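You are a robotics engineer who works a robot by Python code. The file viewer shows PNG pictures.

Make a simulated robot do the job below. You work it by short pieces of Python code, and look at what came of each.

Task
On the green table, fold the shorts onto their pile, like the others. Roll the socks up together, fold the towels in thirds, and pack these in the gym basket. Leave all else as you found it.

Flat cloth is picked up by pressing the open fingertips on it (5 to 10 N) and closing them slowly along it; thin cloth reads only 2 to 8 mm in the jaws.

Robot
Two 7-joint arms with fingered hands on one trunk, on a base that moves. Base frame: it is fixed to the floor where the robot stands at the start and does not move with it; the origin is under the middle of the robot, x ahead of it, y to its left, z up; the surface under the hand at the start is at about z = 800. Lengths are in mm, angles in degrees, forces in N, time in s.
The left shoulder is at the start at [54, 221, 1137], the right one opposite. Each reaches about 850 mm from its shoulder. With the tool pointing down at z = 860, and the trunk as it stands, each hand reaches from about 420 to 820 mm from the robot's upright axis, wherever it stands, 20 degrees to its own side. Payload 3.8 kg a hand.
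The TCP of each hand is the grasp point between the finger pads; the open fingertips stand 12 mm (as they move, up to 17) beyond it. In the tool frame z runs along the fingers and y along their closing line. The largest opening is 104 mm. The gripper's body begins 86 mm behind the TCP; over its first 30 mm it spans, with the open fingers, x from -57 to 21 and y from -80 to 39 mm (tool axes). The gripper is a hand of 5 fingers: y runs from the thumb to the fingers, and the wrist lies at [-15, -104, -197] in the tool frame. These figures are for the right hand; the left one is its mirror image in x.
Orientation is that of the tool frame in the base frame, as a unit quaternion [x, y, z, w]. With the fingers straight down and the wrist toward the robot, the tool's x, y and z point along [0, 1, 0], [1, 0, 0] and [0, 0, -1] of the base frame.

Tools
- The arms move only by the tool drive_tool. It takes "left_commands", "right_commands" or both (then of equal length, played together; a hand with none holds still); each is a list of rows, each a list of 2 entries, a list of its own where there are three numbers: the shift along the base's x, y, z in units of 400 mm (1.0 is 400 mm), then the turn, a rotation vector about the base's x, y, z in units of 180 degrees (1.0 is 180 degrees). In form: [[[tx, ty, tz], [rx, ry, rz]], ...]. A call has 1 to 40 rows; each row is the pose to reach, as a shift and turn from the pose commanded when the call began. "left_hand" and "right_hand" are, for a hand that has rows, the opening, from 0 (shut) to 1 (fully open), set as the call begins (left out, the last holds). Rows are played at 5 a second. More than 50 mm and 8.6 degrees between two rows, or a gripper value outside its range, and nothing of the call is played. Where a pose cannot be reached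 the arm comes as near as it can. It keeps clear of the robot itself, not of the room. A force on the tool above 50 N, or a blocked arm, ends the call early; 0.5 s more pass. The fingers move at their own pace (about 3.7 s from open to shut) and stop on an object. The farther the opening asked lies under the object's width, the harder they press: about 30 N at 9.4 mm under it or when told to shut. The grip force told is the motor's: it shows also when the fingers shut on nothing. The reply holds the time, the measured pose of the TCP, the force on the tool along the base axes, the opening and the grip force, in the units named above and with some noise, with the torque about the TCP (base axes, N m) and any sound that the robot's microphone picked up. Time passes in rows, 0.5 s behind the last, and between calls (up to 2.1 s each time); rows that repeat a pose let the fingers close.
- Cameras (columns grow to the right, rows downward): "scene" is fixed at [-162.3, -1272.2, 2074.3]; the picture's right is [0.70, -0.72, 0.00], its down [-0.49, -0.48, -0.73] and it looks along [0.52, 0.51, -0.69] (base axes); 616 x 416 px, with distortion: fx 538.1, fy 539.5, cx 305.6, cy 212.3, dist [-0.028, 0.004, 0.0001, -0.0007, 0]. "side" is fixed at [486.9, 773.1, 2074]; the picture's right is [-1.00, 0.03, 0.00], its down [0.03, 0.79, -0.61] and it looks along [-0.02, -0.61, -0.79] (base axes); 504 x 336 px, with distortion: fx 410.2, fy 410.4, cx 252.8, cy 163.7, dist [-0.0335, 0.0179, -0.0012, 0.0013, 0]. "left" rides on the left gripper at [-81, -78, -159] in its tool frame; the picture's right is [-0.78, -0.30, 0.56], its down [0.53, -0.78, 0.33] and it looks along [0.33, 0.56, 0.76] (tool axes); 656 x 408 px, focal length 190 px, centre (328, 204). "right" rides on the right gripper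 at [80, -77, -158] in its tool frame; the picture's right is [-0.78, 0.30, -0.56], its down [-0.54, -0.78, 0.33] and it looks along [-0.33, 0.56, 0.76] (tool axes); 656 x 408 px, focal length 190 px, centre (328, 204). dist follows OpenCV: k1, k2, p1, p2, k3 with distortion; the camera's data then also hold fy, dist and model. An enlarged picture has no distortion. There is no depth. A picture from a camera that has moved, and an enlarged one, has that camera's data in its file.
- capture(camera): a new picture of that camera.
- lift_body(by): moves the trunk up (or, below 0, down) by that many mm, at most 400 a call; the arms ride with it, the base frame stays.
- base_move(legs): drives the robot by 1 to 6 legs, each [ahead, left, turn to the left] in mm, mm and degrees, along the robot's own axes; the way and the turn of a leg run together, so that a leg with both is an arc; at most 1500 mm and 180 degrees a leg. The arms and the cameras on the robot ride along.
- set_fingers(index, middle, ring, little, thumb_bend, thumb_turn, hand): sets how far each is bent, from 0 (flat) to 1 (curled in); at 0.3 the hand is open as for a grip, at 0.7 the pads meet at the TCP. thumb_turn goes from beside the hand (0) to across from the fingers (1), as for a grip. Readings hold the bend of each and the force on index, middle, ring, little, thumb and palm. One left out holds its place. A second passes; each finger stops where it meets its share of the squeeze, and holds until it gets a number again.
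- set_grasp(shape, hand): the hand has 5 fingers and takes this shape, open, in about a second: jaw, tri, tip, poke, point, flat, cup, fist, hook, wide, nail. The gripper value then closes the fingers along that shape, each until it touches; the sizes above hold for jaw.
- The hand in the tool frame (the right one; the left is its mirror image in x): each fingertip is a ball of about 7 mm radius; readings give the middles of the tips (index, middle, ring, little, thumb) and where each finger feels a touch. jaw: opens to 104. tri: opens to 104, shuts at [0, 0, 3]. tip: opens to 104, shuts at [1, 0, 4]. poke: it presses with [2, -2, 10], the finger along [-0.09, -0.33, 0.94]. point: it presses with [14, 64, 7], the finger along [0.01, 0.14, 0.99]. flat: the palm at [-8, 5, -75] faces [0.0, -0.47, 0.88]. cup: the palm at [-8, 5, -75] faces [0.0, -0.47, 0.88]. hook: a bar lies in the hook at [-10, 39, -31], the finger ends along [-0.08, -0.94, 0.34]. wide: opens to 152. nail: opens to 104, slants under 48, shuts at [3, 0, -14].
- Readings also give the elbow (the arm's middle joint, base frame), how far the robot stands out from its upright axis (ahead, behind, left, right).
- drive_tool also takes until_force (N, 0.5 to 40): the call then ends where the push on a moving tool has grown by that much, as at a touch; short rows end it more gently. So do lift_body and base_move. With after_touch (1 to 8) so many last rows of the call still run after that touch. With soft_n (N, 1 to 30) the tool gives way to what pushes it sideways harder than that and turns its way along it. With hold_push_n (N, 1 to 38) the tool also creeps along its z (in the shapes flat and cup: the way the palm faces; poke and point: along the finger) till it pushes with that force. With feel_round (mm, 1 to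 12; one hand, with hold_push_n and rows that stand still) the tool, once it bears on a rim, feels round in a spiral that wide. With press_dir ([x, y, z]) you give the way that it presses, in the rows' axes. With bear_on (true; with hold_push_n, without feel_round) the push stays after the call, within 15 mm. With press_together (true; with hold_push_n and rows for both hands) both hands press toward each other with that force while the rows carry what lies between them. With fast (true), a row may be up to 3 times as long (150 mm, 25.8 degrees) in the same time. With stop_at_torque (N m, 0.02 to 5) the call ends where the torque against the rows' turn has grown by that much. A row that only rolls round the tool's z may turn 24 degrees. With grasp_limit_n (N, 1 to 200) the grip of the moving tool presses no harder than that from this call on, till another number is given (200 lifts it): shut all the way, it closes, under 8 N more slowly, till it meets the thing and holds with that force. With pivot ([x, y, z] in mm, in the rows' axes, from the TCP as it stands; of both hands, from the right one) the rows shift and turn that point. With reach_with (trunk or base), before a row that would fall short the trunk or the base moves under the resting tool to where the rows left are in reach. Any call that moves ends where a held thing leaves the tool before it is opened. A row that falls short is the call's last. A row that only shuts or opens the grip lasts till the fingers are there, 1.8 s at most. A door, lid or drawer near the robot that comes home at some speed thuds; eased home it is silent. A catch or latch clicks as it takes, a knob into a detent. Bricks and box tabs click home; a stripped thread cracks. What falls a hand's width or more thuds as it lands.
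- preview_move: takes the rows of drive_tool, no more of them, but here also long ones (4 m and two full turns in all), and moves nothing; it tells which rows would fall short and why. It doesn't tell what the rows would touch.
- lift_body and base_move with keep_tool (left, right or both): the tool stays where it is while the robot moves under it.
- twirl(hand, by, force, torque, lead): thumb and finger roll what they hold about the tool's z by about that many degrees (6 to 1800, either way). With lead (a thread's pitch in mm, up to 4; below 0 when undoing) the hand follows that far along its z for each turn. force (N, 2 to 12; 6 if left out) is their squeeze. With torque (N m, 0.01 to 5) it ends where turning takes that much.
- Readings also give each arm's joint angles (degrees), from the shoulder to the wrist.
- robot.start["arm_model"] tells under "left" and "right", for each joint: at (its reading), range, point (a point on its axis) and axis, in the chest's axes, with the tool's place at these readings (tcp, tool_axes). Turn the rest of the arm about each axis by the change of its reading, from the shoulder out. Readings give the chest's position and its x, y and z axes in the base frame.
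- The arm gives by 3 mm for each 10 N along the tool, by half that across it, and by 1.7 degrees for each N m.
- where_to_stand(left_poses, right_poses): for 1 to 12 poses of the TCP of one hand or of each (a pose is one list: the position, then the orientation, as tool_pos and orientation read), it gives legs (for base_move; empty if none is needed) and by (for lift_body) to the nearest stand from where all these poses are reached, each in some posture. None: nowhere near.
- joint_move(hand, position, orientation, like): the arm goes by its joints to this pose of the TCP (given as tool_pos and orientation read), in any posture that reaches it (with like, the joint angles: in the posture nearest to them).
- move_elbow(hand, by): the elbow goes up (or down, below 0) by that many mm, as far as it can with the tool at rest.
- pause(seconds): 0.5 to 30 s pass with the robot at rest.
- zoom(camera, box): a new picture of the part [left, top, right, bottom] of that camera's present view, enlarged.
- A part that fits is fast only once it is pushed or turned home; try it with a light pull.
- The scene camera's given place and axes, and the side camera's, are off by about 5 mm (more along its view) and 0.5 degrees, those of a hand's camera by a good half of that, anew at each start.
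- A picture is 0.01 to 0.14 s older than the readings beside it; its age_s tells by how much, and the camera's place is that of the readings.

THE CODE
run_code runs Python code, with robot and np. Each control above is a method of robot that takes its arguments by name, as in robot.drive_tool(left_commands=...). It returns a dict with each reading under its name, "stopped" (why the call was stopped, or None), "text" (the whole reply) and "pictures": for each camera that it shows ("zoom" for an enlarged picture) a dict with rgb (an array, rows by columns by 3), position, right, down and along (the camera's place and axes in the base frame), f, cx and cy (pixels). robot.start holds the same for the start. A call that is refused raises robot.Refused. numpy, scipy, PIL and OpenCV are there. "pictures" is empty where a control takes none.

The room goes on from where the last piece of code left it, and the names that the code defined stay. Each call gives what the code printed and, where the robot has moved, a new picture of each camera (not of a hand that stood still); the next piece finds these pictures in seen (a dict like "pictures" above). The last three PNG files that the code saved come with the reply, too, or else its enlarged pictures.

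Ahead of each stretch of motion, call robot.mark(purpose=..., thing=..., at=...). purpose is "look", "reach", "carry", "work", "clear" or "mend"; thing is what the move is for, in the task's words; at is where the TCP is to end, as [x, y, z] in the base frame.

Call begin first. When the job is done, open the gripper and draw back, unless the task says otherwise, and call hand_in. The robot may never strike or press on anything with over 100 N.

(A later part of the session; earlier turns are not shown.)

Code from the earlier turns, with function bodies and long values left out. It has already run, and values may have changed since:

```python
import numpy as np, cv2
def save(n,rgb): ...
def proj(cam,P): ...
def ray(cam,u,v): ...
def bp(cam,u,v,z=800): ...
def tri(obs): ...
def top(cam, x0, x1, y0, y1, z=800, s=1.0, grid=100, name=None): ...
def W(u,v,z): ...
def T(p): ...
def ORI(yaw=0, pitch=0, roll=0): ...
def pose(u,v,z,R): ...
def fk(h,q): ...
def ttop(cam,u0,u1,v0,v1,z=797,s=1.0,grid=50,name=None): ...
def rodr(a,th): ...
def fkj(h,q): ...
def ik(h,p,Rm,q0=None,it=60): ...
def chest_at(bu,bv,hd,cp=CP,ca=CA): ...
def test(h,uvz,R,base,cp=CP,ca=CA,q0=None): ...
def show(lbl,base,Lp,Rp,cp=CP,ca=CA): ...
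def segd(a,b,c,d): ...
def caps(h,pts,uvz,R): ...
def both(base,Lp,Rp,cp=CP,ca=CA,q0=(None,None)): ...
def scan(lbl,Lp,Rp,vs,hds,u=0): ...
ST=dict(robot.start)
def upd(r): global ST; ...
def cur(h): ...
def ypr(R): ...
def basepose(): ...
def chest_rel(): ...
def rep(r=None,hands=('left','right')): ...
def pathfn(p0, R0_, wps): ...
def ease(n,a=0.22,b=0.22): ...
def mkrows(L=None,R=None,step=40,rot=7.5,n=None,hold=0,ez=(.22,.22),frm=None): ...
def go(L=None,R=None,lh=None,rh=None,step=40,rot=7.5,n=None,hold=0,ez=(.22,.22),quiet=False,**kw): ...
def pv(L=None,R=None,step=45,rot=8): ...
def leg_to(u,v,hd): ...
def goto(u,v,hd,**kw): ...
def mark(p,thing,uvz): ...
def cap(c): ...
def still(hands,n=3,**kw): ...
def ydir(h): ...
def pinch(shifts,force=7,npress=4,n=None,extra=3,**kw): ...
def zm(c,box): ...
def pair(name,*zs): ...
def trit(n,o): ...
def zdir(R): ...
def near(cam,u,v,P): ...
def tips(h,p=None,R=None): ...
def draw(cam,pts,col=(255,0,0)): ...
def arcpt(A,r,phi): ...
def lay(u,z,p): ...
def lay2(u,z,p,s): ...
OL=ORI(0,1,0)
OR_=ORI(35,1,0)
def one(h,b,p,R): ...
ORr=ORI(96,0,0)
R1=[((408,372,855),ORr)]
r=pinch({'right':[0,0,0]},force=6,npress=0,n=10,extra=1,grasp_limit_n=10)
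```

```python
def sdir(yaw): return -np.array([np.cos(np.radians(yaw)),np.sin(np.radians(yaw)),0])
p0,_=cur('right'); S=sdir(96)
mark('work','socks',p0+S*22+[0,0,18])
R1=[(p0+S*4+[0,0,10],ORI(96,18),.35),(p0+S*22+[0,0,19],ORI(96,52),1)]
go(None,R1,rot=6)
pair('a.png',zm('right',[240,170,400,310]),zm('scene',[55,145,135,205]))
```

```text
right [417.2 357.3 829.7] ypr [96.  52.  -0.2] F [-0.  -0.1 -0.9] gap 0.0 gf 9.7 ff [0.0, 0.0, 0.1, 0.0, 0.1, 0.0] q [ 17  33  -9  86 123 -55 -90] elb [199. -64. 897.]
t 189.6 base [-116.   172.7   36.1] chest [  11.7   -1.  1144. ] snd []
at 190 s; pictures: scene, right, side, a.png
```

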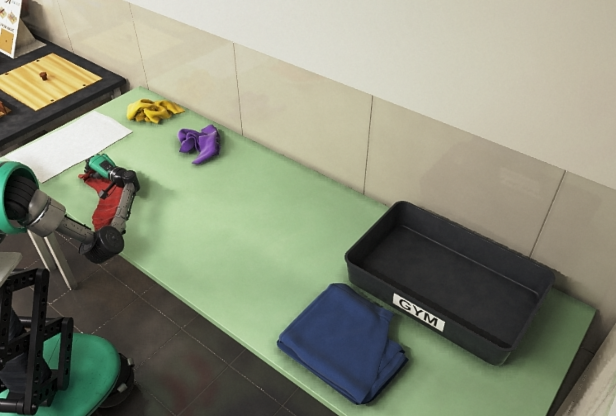

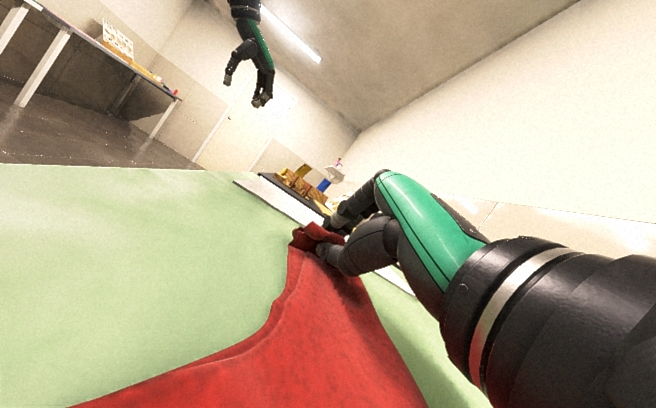

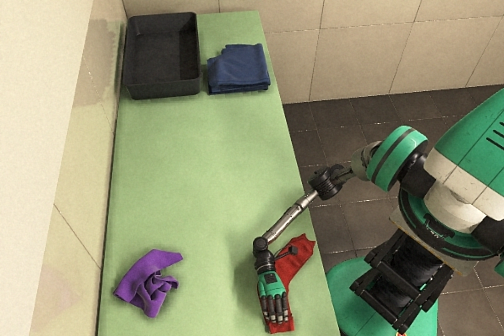

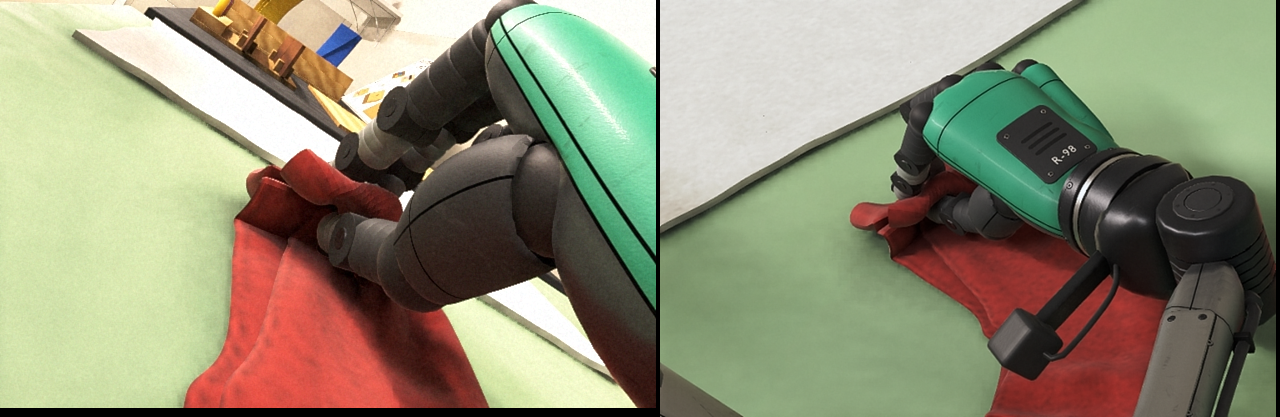

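```python
p0,_=cur('right')
mark('work','socks',p0+S*60+[0,0,40])
R1=[(p0+S*10+[0,0,4],ORI(96,46),.45),(p0+S*28+[0,0,14],ORI(96,38),.7),(p0+S*50+[0,0,45],ORI(96,28),1)]
go(None,R1,rh=0.3,n=9,ez=(0,.2),quiet=True)
r=upd(robot.set_grasp(shape='flat',hand='right')); rep(r,['right'])
print(ST['right_fingertips'],ST['right_bend']); print(tips('right'))
pair('a.png',zm('right',[150,100,450,340]),zm('scene',[55,135,155,215]))
```

```text
right [422.7 307.  874.6] ypr [96.2 27.9  0.1] F [ 0.4 -0.  -0.6] gap 96.0 gf 0.0 ff [0.1, 0.0, 0.0, 0.0, 0.0, 0.0] q [ 23  56 -17 102 108 -51 -57] elb [ 250. -130.  980.]
t 192.7 base [-116.   172.7   36.1] chest [  11.6   -0.9 1144.2] snd []
[[10.8, 93.2, -20.5], [-9.8, 103.8, -15.7], [-32.1, 94.1, -20.7], [-52.2, 70.5, -31.1], [45.9, 53.0, -45.6]] [0.03, 0.02, 0.04, 0.1, 0.34, 0.18]
[[404.1 378.2 936.4]
 [423.4 391.9 937.1]
 [446.7 383.5 936.9]
 [469.5 360.1 935. ]
 [374.4 327.4 939.8]]
at 193 s; pictures: scene, right, side, a.png
```

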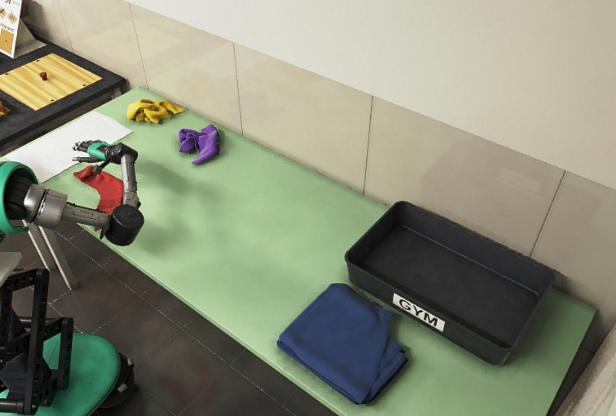

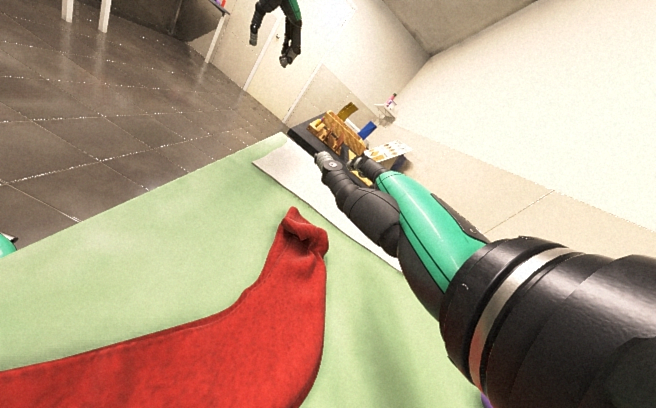

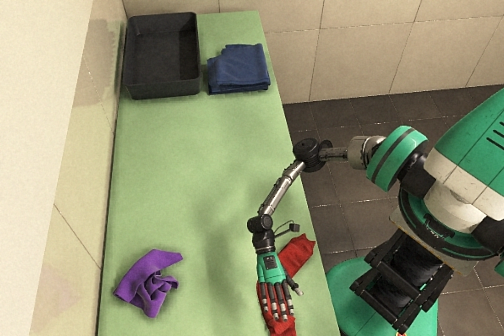

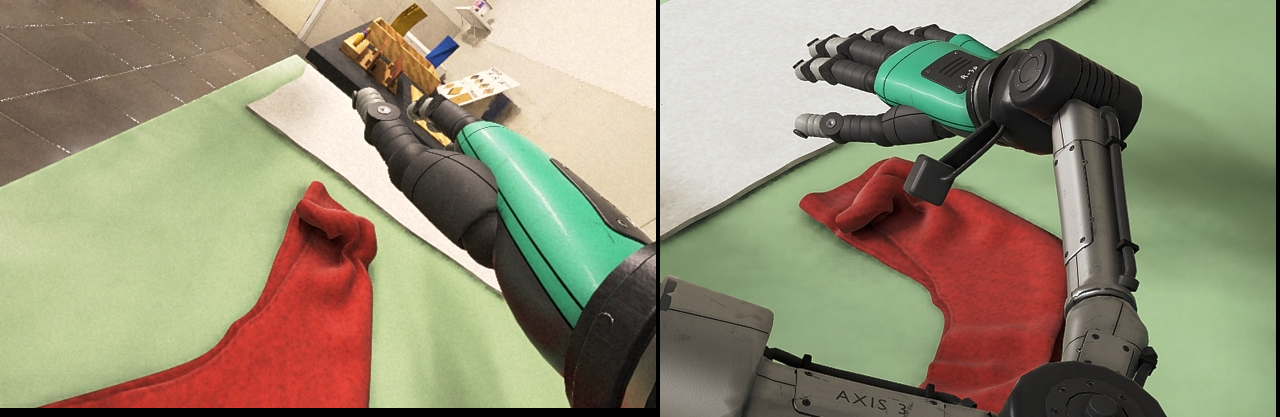

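```python
za=zm('right',[255,195,345,285]); zb=zm('scene',[68,158,128,200]); zc=zm('side',[245,296,305,336])
pair('a.png',za,zb); pair('b.png',zc,ttop(cap('right'),300,540,150,500,z=804,s=2,grid=25))
print(cap('left')['position'])
```

```text
[  66.2  562.1 1100.3]
at 193 s; pictures: a.png, b.png
```

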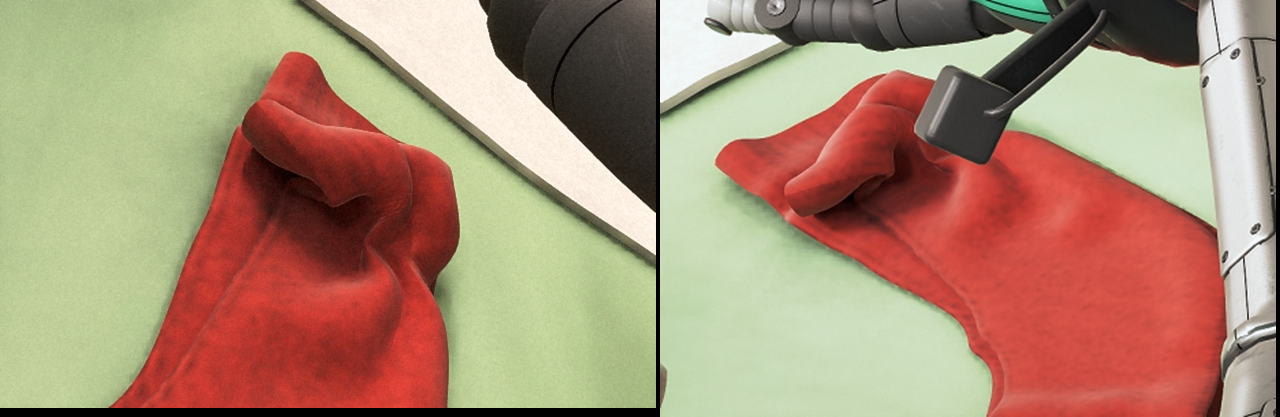

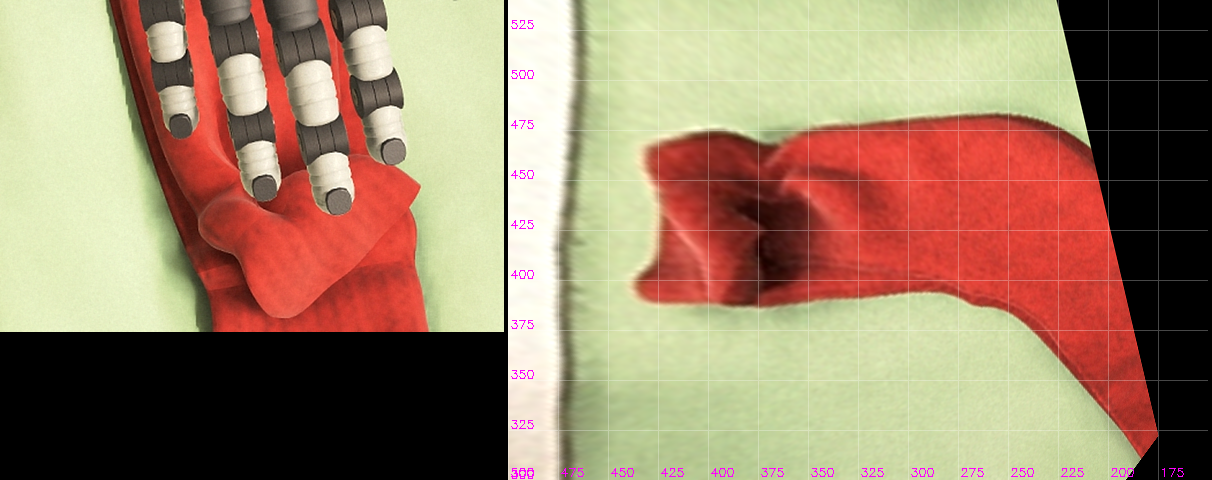

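```python
# calibrate scene offset here with the right hand's fingertips
zt=zm('scene',[55,135,155,215])
tp=tips('right')
pair('a.png',draw(zt,tp),draw(zc,tp))
trit('near',[(za,293,55),(zb,57,160)]); trit('far',[(za,445,165),(zb,232,72)]); trit('toptip',[(za,250,118),(zb,128,198)]); trit('toptip side',[(za,250,118),(zc,418,187)])
zl=zm('left',[560,0,656,110]); save('b.png',zl['rgb'])
```

```text
near [385.8 412.4 802.7] [array([-29.8,  17. ]), array([ -5.1, -31.9])]
far [375.3 212.4 940.7] [array([-60.6, -24.9]), array([ 11.4, -10.6])]
toptip [388.3 379.1 796. ] [array([-20.6,  23.6]), array([-13.6, -24. ])]
toptip side [384.2 359.4 823.7] [array([-3.7, -3.8]), array([-4.4, -0.4])]
at 193 s; pictures: a.png, b.png
```

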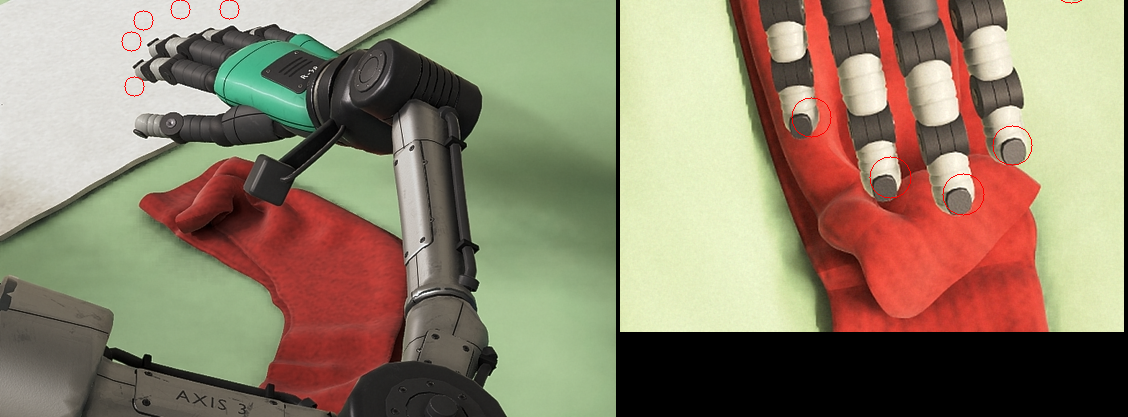

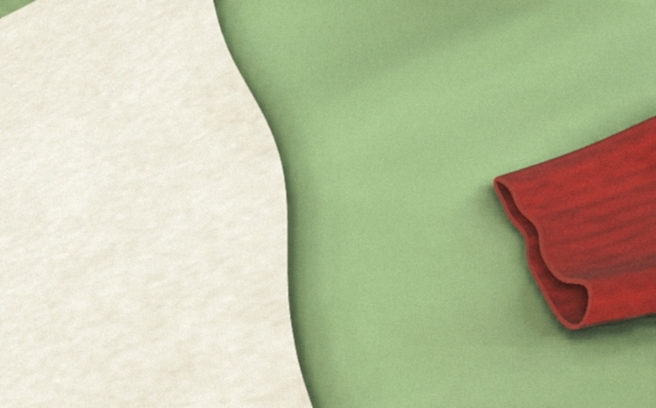

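```python
rep()
S=sdir(96); OF=ORI(96,32)
p1=np.array([412,362,759.])
print(tips('right',p1,OF))
R1=[(p1+[0,0,45],OF),(p1,OF)]
r=pv(None,R1+[(p1+S*100,OF)])
if 'every row' in r['text']:
    mark('work','socks',p1+S*100)
    go(None,[(p1+[0,0,22],OF)],step=22,quiet=True)
    go(None,[(p1,OF)],step=6,until_force=3)
    pair('a.png',zm('right',[200,90,440,290]),zm('scene',[55,145,135,205]))
```

```text
left [149.3 672.5 949.3] ypr [33.7  5.   0.1] F [-0.7  0.1  0. ] gap 57.6 gf 0.1 ff [0.0, 0.0, 0.1, 0.0, 0.0, 0.1] q [ 42  64 -28 125  48 -78  42] elb [-272.  647. 1035.]
right [422.7 307.  874.6] ypr [96.2 27.9  0.1] F [ 0.4 -0.  -0.6] gap 96.0 gf 0.0 ff [0.1, 0.0, 0.0, 0.0, 0.0, 0.0] q [ 23  56 -17 102 108 -51 -57] elb [ 250. -130.  980.]
t 192.7 base [-116.   172.7   36.1] chest [  11.6   -0.9 1144.2] snd []
[[394.1 428.7 825.8]
 [413.4 442.3 827.3]
 [436.7 433.8 826.4]
 [459.4 410.5 822.7]
 [364.2 377.9 825.8]]
preview 8 rows: every row is in reach
right fingertips at the last pose, as now bent (base frame): [[372.0, 366.0, 826.0], [391.0, 381.0, 828.0], [414.0, 376.0, 826.0], [440.0, 355.0, 823.0], [347.0, 313.0, 826.0]]
right [411.9 362.2 759.3] ypr [95.9 32.1  0.1] F [ 0.   0.3 -0.1] gap 0.0 gf 0.0 ff [0.0, 0.0, 0.0, 0.0, 0.0, 0.0] q [ 23  39 -24  85 106 -47 -75] elb [226. -70. 918.]
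t 195.8 base [-116.   172.7   36.1] chest [  11.8   -1.  1143.8] snd []
at 196 s; pictures: scene, right, side, a.png
```

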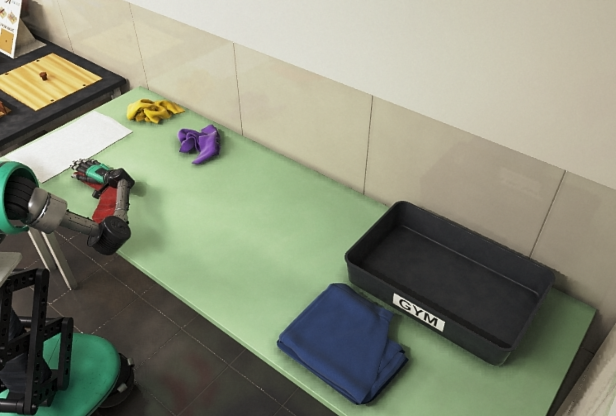

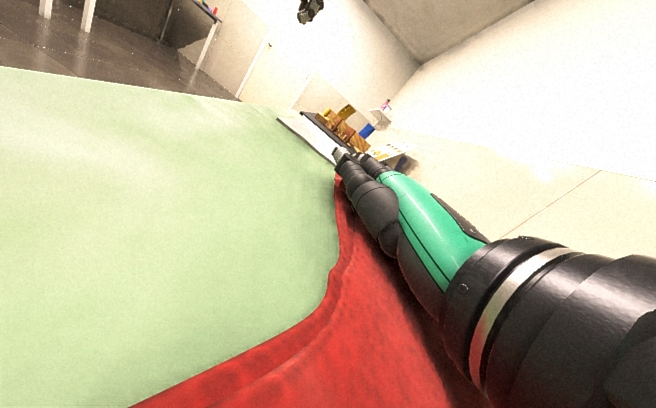

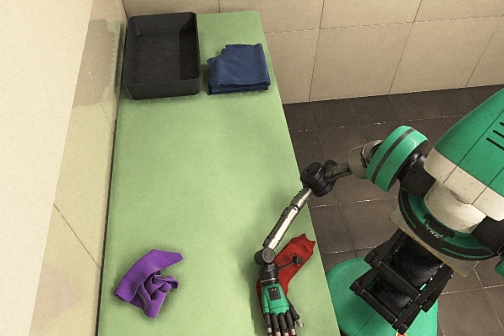

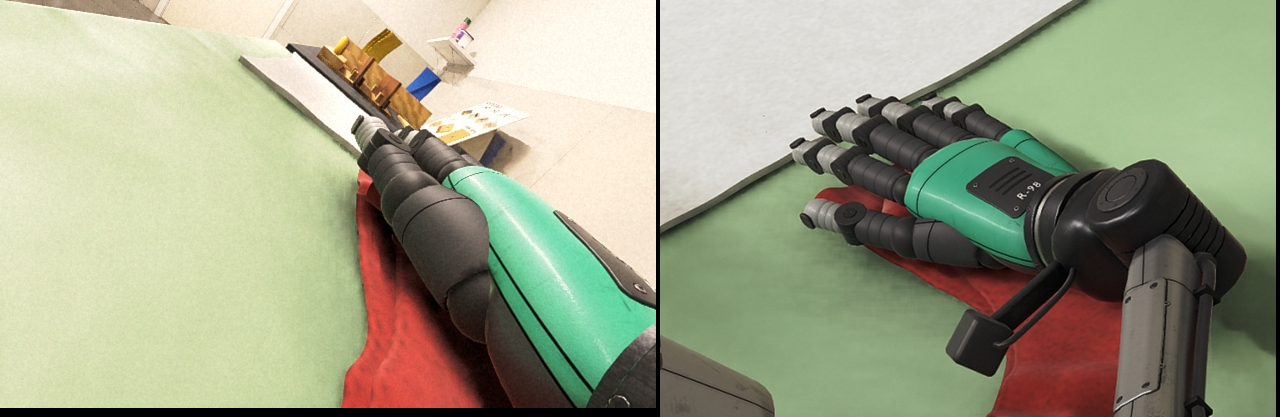

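```python
p1,_=cur('right')
mark('work','socks',p1+S*90)
go(None,[(p1+S*90+[0,0,1],OF)],step=9,until_force=6)
pair('a.png',zm('right',[200,90,440,290]),zm('scene',[55,145,145,215]))
pair('b.png',zm('left',[560,0,656,110]),zm('side',[235,266,325,336]))
```

```text
right [422.  272.3 760. ] ypr [95.8 32.1 -0. ] F [-0.2  0.1 -0.1] gap 0.0 gf 0.1 ff [0.1, 0.0, 0.0, 0.1, 0.0, 0.0] q [ 11  47 -13  89 116 -52 -83] elb [ 209. -126.  936.]
t 199.9 base [-116.   172.7   36.1] chest [  11.9   -1.  1143.5] snd []
at 200 s; pictures: scene, right, side, a.png, b.png
```

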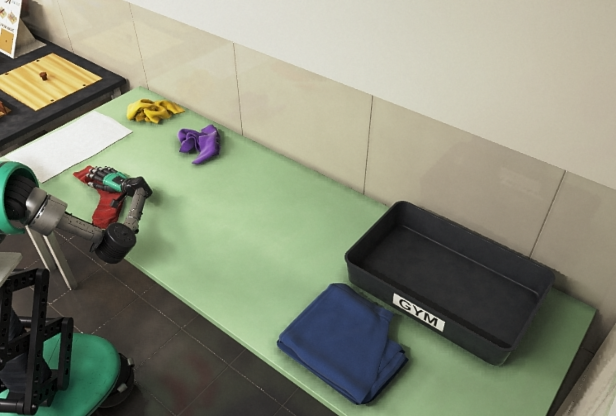

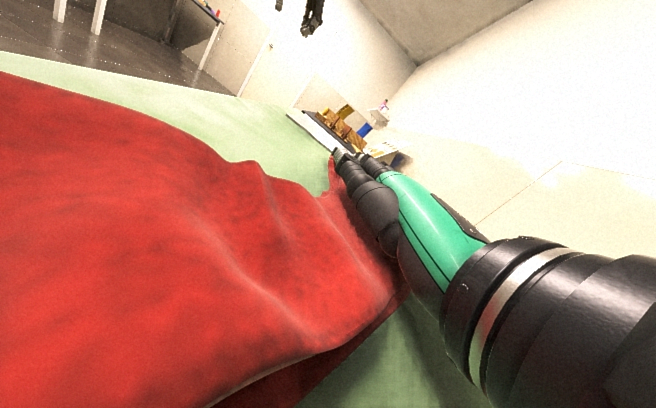

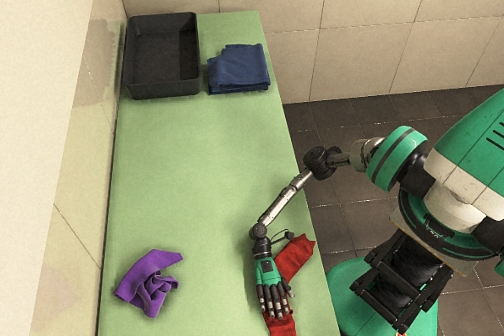

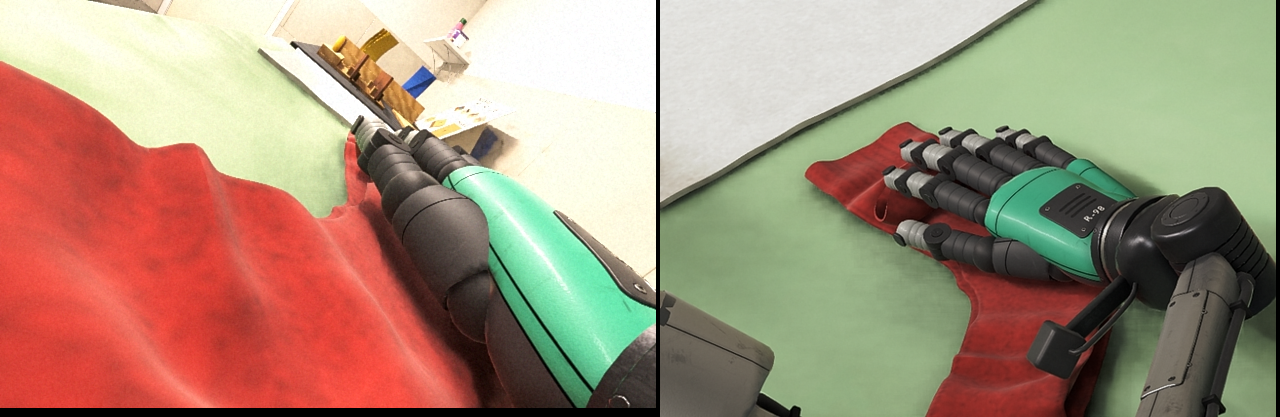

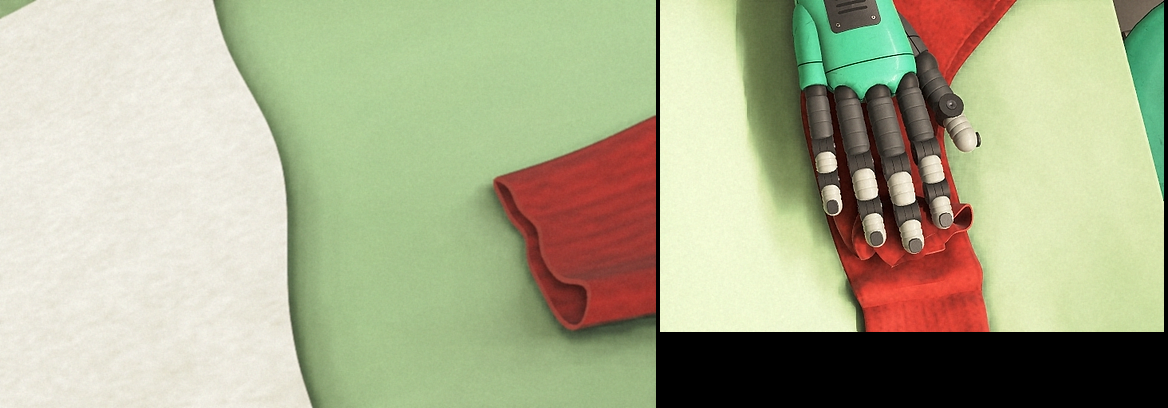

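```python
p1,_=cur('right')
mark('clear','socks',(418,300,880))
go(None,[(p1+[0,0,45],OF,.35),((416,310,885),ORI(96,15),1)],step=28,quiet=True)
r=upd(robot.set_grasp(shape='jaw',hand='right')); rep(r,['right'])
za=zm('right',[130,170,400,408]); zb=zm('scene',[60,150,160,235]); zc=zm('side',[225,226,335,336])
pair('a.png',za,zb); pair('b.png',zc,ttop(cap('right'),260,540,100,480,z=804,s=2,grid=25))
```

```text
right [415.7 310.1 885.2] ypr [96.1 14.9  0.1] F [ 0.2  0.1 -0.3] gap 98.0 gf 0.0 ff [0.0, 0.0, 0.1, 0.0, 0.0, 0.1] q [ 35  59 -27 105  94 -57 -39] elb [ 276. -117. 1004.]
t 202.7 base [-116.   172.7   36.1] chest [  11.8   -1.  1143.6] snd []
at 203 s; pictures: scene, right, side, a.png, b.png
```

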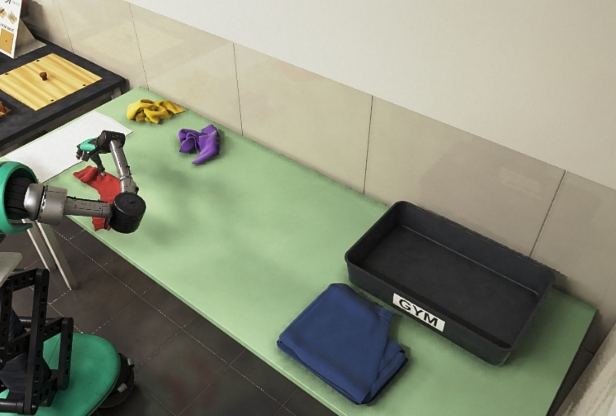

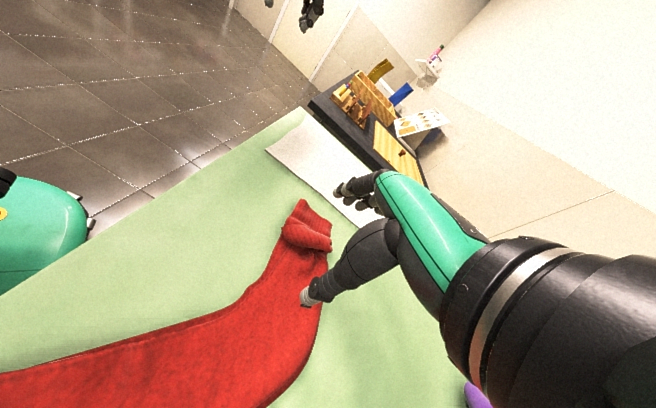

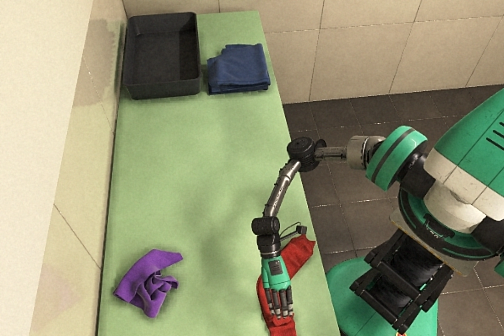

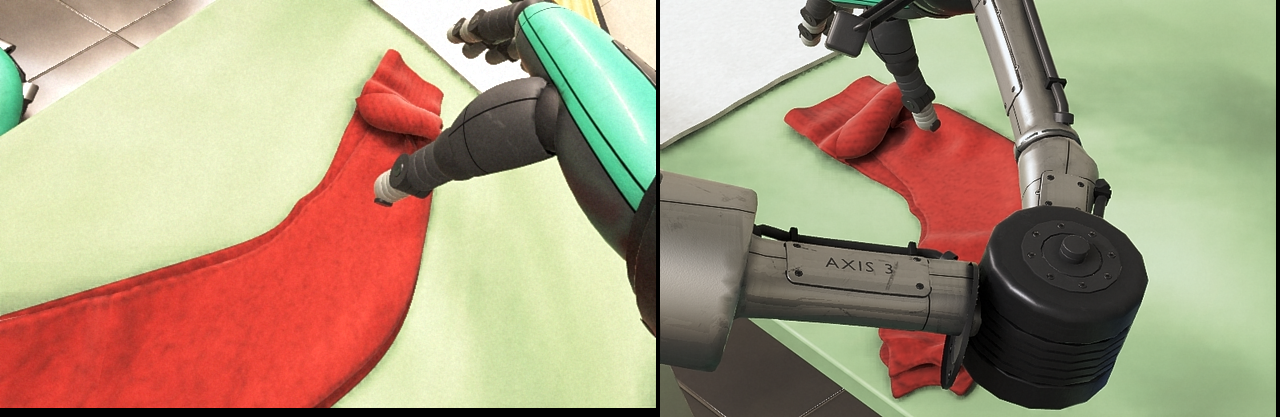

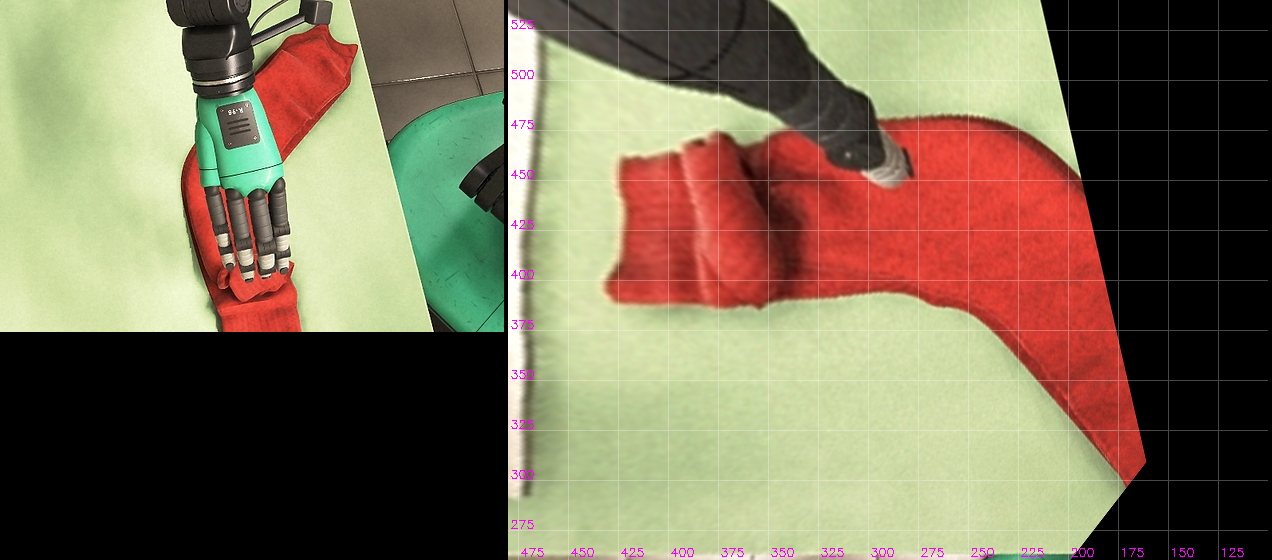

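```python
upd(robot.set_grasp(shape='flat',hand='right'))
p1=np.array([414,338,760.])
mark('work','socks',p1+S*85)
go(None,[(p1+[0,3,30],OF,.7),(p1,OF,1)],step=22,quiet=True)
go(None,[(p1+S*85+[0,0,4],OF)],step=10,until_force=6)
p1,_=cur('right')
mark('reach','socks',(416,388,870))
go(None,[(p1+[0,0,45],OF,.3),((416,370,880),ORI(96,5),1)],step=28,quiet=True)
r=upd(robot.set_grasp(shape='jaw',hand='right')); rep(r,['right'])
za=zm('right',[170,190,400,390]); zb=zm('scene',[60,150,160,235]); zc=zm('side',[235,266,325,336])
pair('a.png',za,zb); pair('b.png',zc,ttop(cap('right'),300,540,200,480,z=804,s=2,grid=25))
```

```text
right [423.1 254.1 764.6] ypr [96.  31.8 -0. ] F [-0.3 -0.2  0. ] gap 96.0 gf 0.1 ff [0.1, 0.0, 0.0, 0.1, 0.0, 0.1] q [  8  49 -11  90 119 -53 -85] elb [ 206. -138.  944.]
t 210.4 base [-116.   172.7   36.1] chest [  11.6   -0.9 1144.3] snd []
right [415.9 369.9 880.2] ypr [96.   5.5 -0.1] F [ 0.3 -0.2 -0.2] gap 99.2 gf 0.1 ff [0.0, 0.1, 0.0, 0.1, 0.0, 0.0] q [ 51  46 -38  97  79 -68 -29] elb [304. -40. 994.]
t 214.0 base [-116.   172.7   36.1] chest [  11.7   -1.  1144.3] snd []
at 214 s; pictures: scene, right, side, a.png, b.png
```

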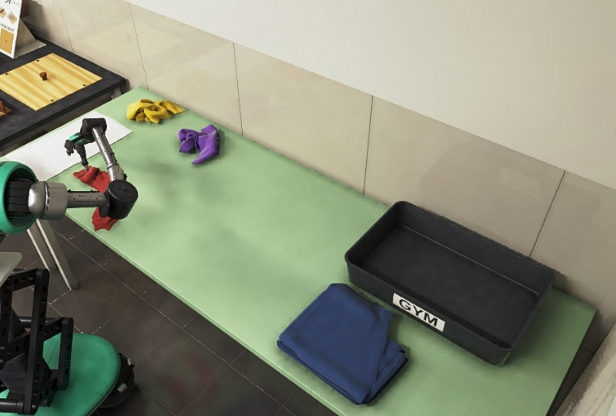

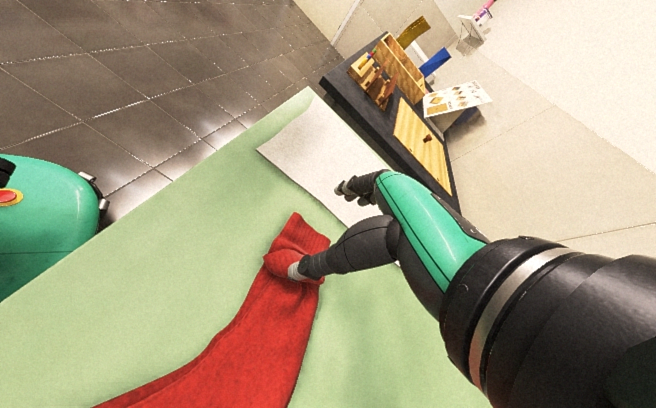

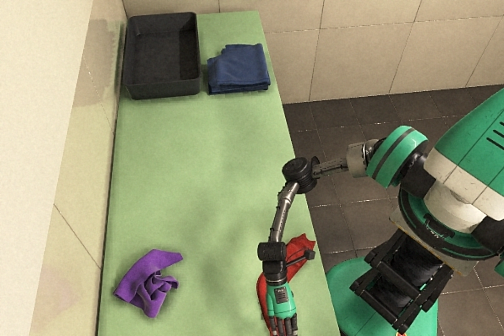

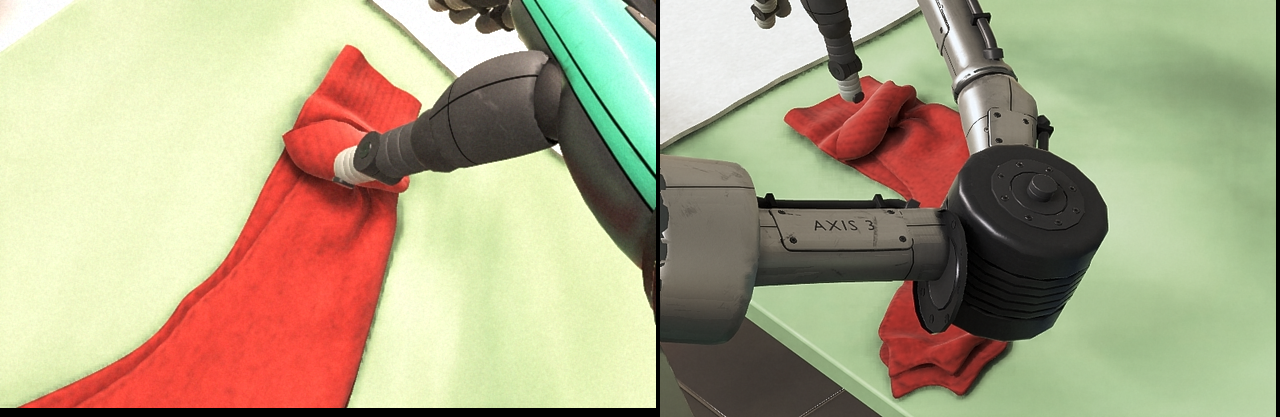

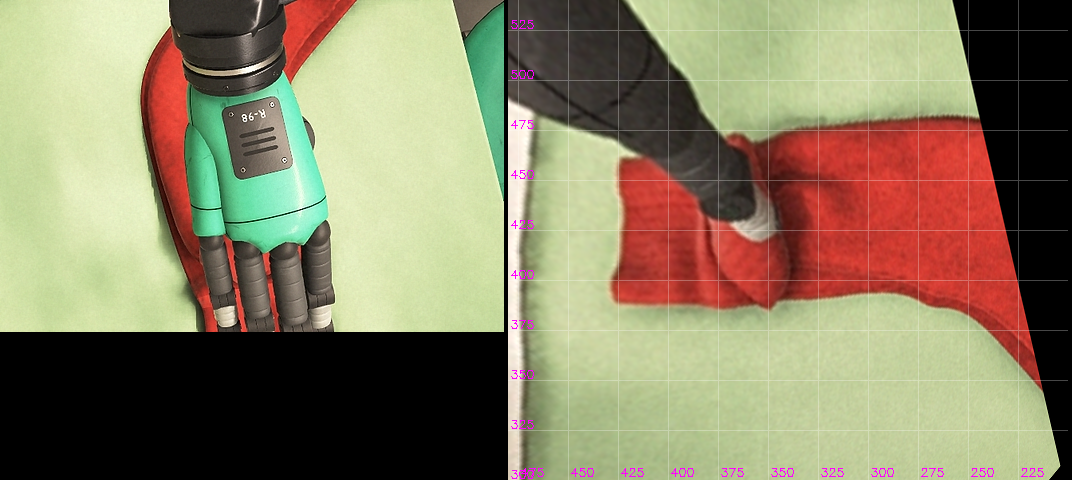

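```python
mark('reach','socks',(415,406,812))
go(None,[((415,402,850),ORI(96,0),.55),((415,406,819),ORI(96,-2),1)],rh=0.36,n=12,quiet=True)
r=still(['right'],5,hold_push_n=5); rep(r,['right']); print(ST['right_moment'])
za=zm('right',[250,170,390,290])
r=pinch({'right':S*16},force=5,npress=0,n=7,extra=1,grasp_limit_n=20)
print(ST['right_fingertips'])
pair('a.png',za,zm('right',[250,170,390,290])); pair('b.png',zm('scene',[55,145,135,205]),zm('left',[580,10,656,100]))
```

```text
right [415.  405.7 811. ] ypr [96.1 -1.7 -0.1] F [0.9 0.3 3.6] gap 38.0 gf 0.0 ff [2.3, 0.4, 0.1, 0.1, 0.1, 0.0] q [ 54  35 -46  85  70 -68 -29] elb [302.  13. 978.]
t 218.1 base [-116.   172.7   36.1] chest [  11.2   -0.9 1144.4] snd []
[0.03, -0.01, 0.01]
right [416.9 390.2 812.2] ypr [96.1 -1.7 -0.1] F [-0.6  0.6  5.6] gap 0.0 gf 20.3 ff [0.0, 0.1, 0.0, 0.1, 0.0, 0.1] q [ 53  38 -45  88  71 -68 -30] elb [301.  -1. 979.]
t 220.2 base [-116.   172.8   36.1] chest [  11.1   -0.9 1144.3] snd []
[[5.4, 4.5, 5.3], [-11.1, 2.3, 4.9], [-27.0, -0.6, 0.9], [-43.1, 2.1, -11.5], [0.7, -9.0, 4.2]]
at 220 s; pictures: scene, right, side, a.png, b.png
```

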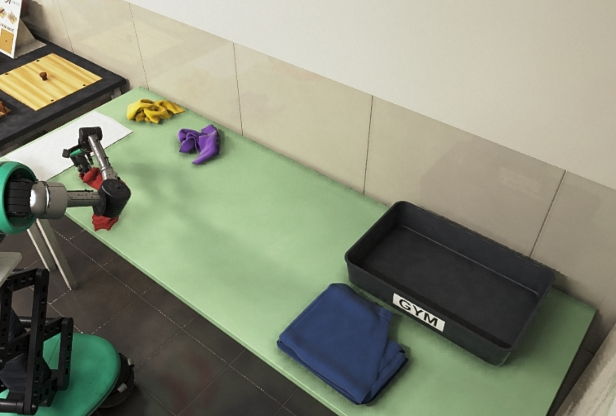

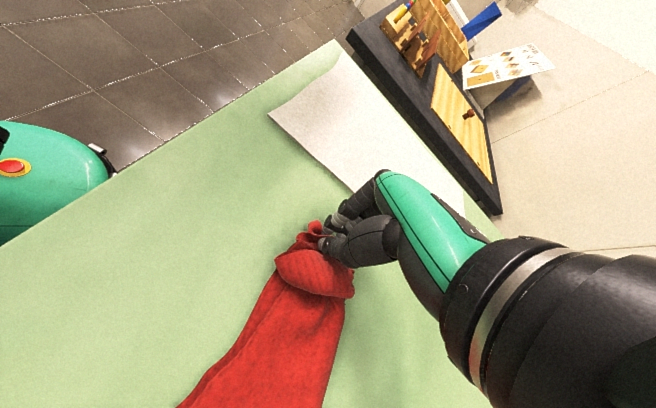

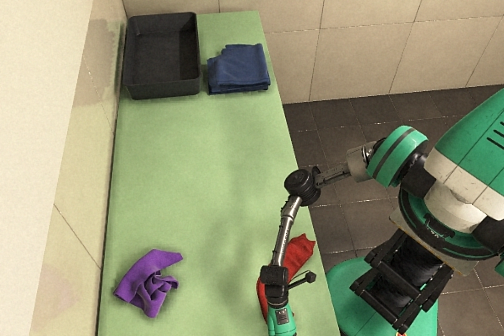

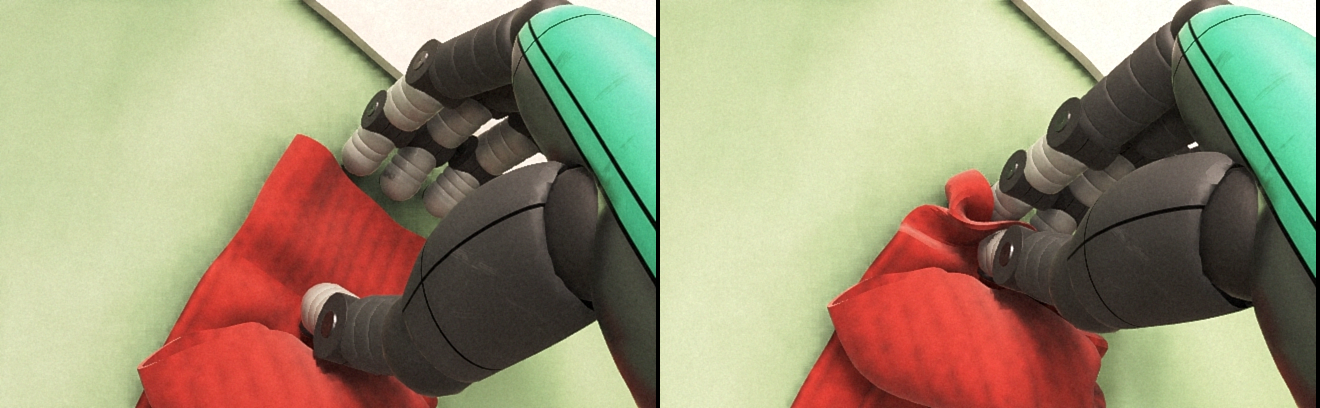

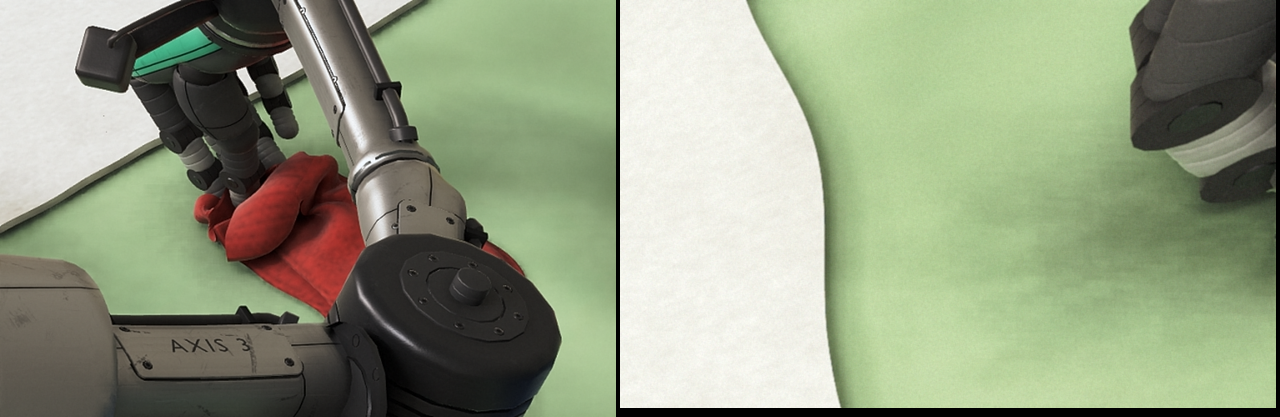

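```python
p0,_=cur('right')
def sp(s,z,pt,p=None,yaw=96): 
    q=(p0 if p is None else p)+sdir(yaw)*s; q=np.array([q[0],q[1],z]); return (q,ORI(yaw,pt))
R1=[sp(10,838,8),sp(42,854,22),sp(76,848,37),sp(96,834,46)]
mark('work','socks',R1[-1][0])
go(None,R1,step=11,rot=5)
pair('a.png',zm('right',[240,170,400,310]),zm('scene',[65,150,145,210]))
```

```text
right [426.2 293.3 830.7] ypr [95.9 45.7  0.2] F [-0.2  0.   0.6] gap 0.0 gf 20.5 ff [0.1, 0.1, 0.0, 0.0, 0.1, 0.1] q [ 11  42  -5  91 124 -56 -86] elb [ 199. -113.  921.]
t 224.0 base [-116.   172.7   36.1] chest [  11.6   -0.9 1144.1] snd []
at 224 s; pictures: scene, right, side, a.png
```

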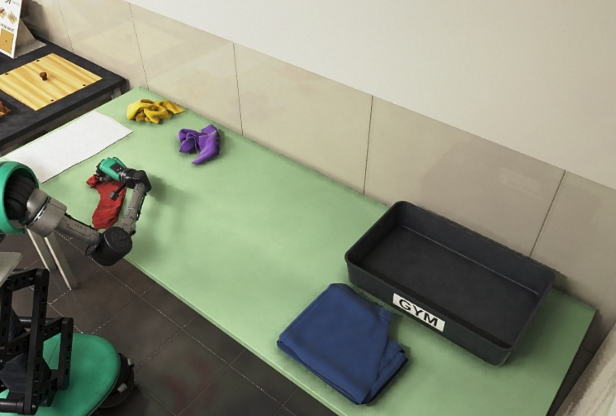

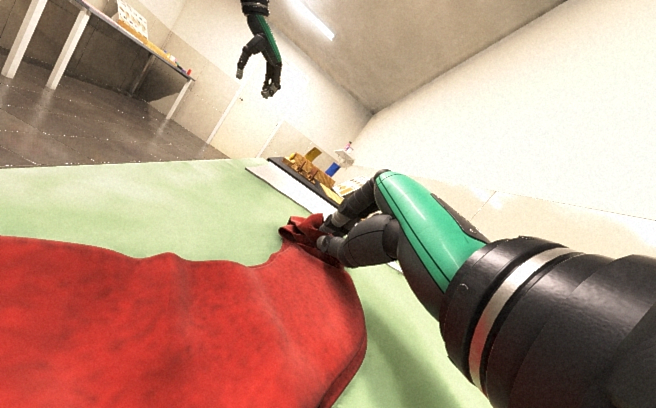

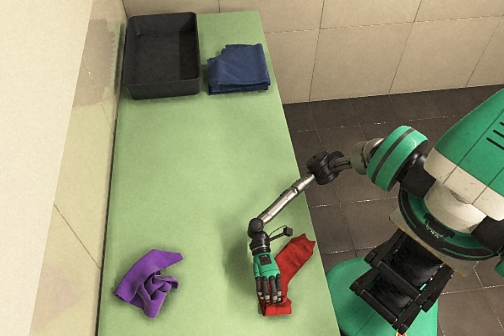

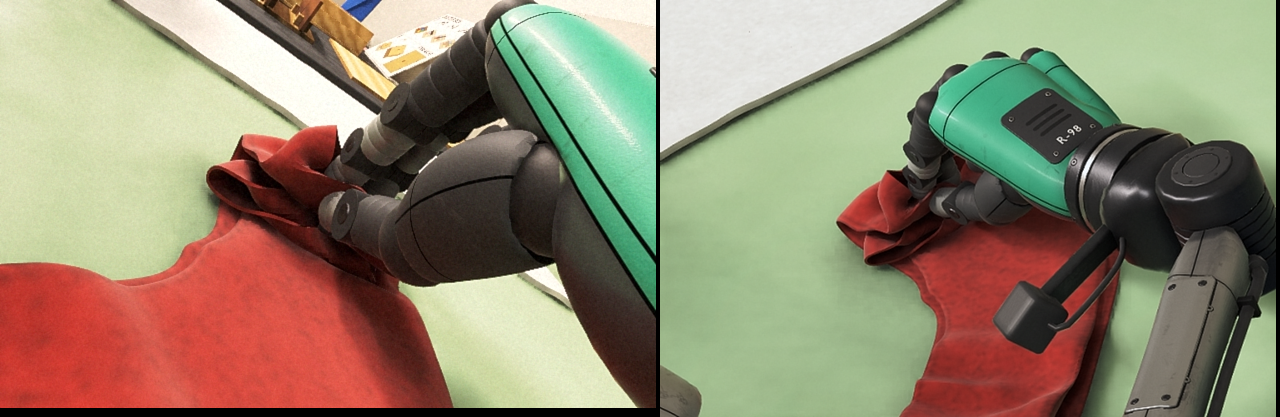

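```python
p0,_=cur('right')
R1=[sp(8,833,40)+(.35,),sp(34,836,30)+(.65,),sp(30,880,0)+(1,)]
mark('work','socks',R1[-1][0])
go(None,R1,rh=0.25,n=11,ez=(0,.2))
za=zm('right',[200,170,400,330]); zb=zm('scene',[70,160,140,215]); zc=zm('side',[245,280,310,330])
pair('a.png',za,zb); pair('b.png',zc,ttop(cap('right'),300,540,150,420,z=815,s=2,grid=25))
```

```text
right [429.7 264.6 879.9] ypr [96.  -0.2  0.1] F [-0.  -0.1  0. ] gap 26.0 gf 0.1 ff [0.1, 0.0, 0.0, 0.0, 0.0, 0.1] q [ 42  60 -30 104  88 -71 -34] elb [ 288. -115. 1021.]
t 226.9 base [-116.   172.7   36.1] chest [  11.8   -0.8 1144.2] snd []
at 227 s; pictures: scene, right, side, a.png, b.png
```

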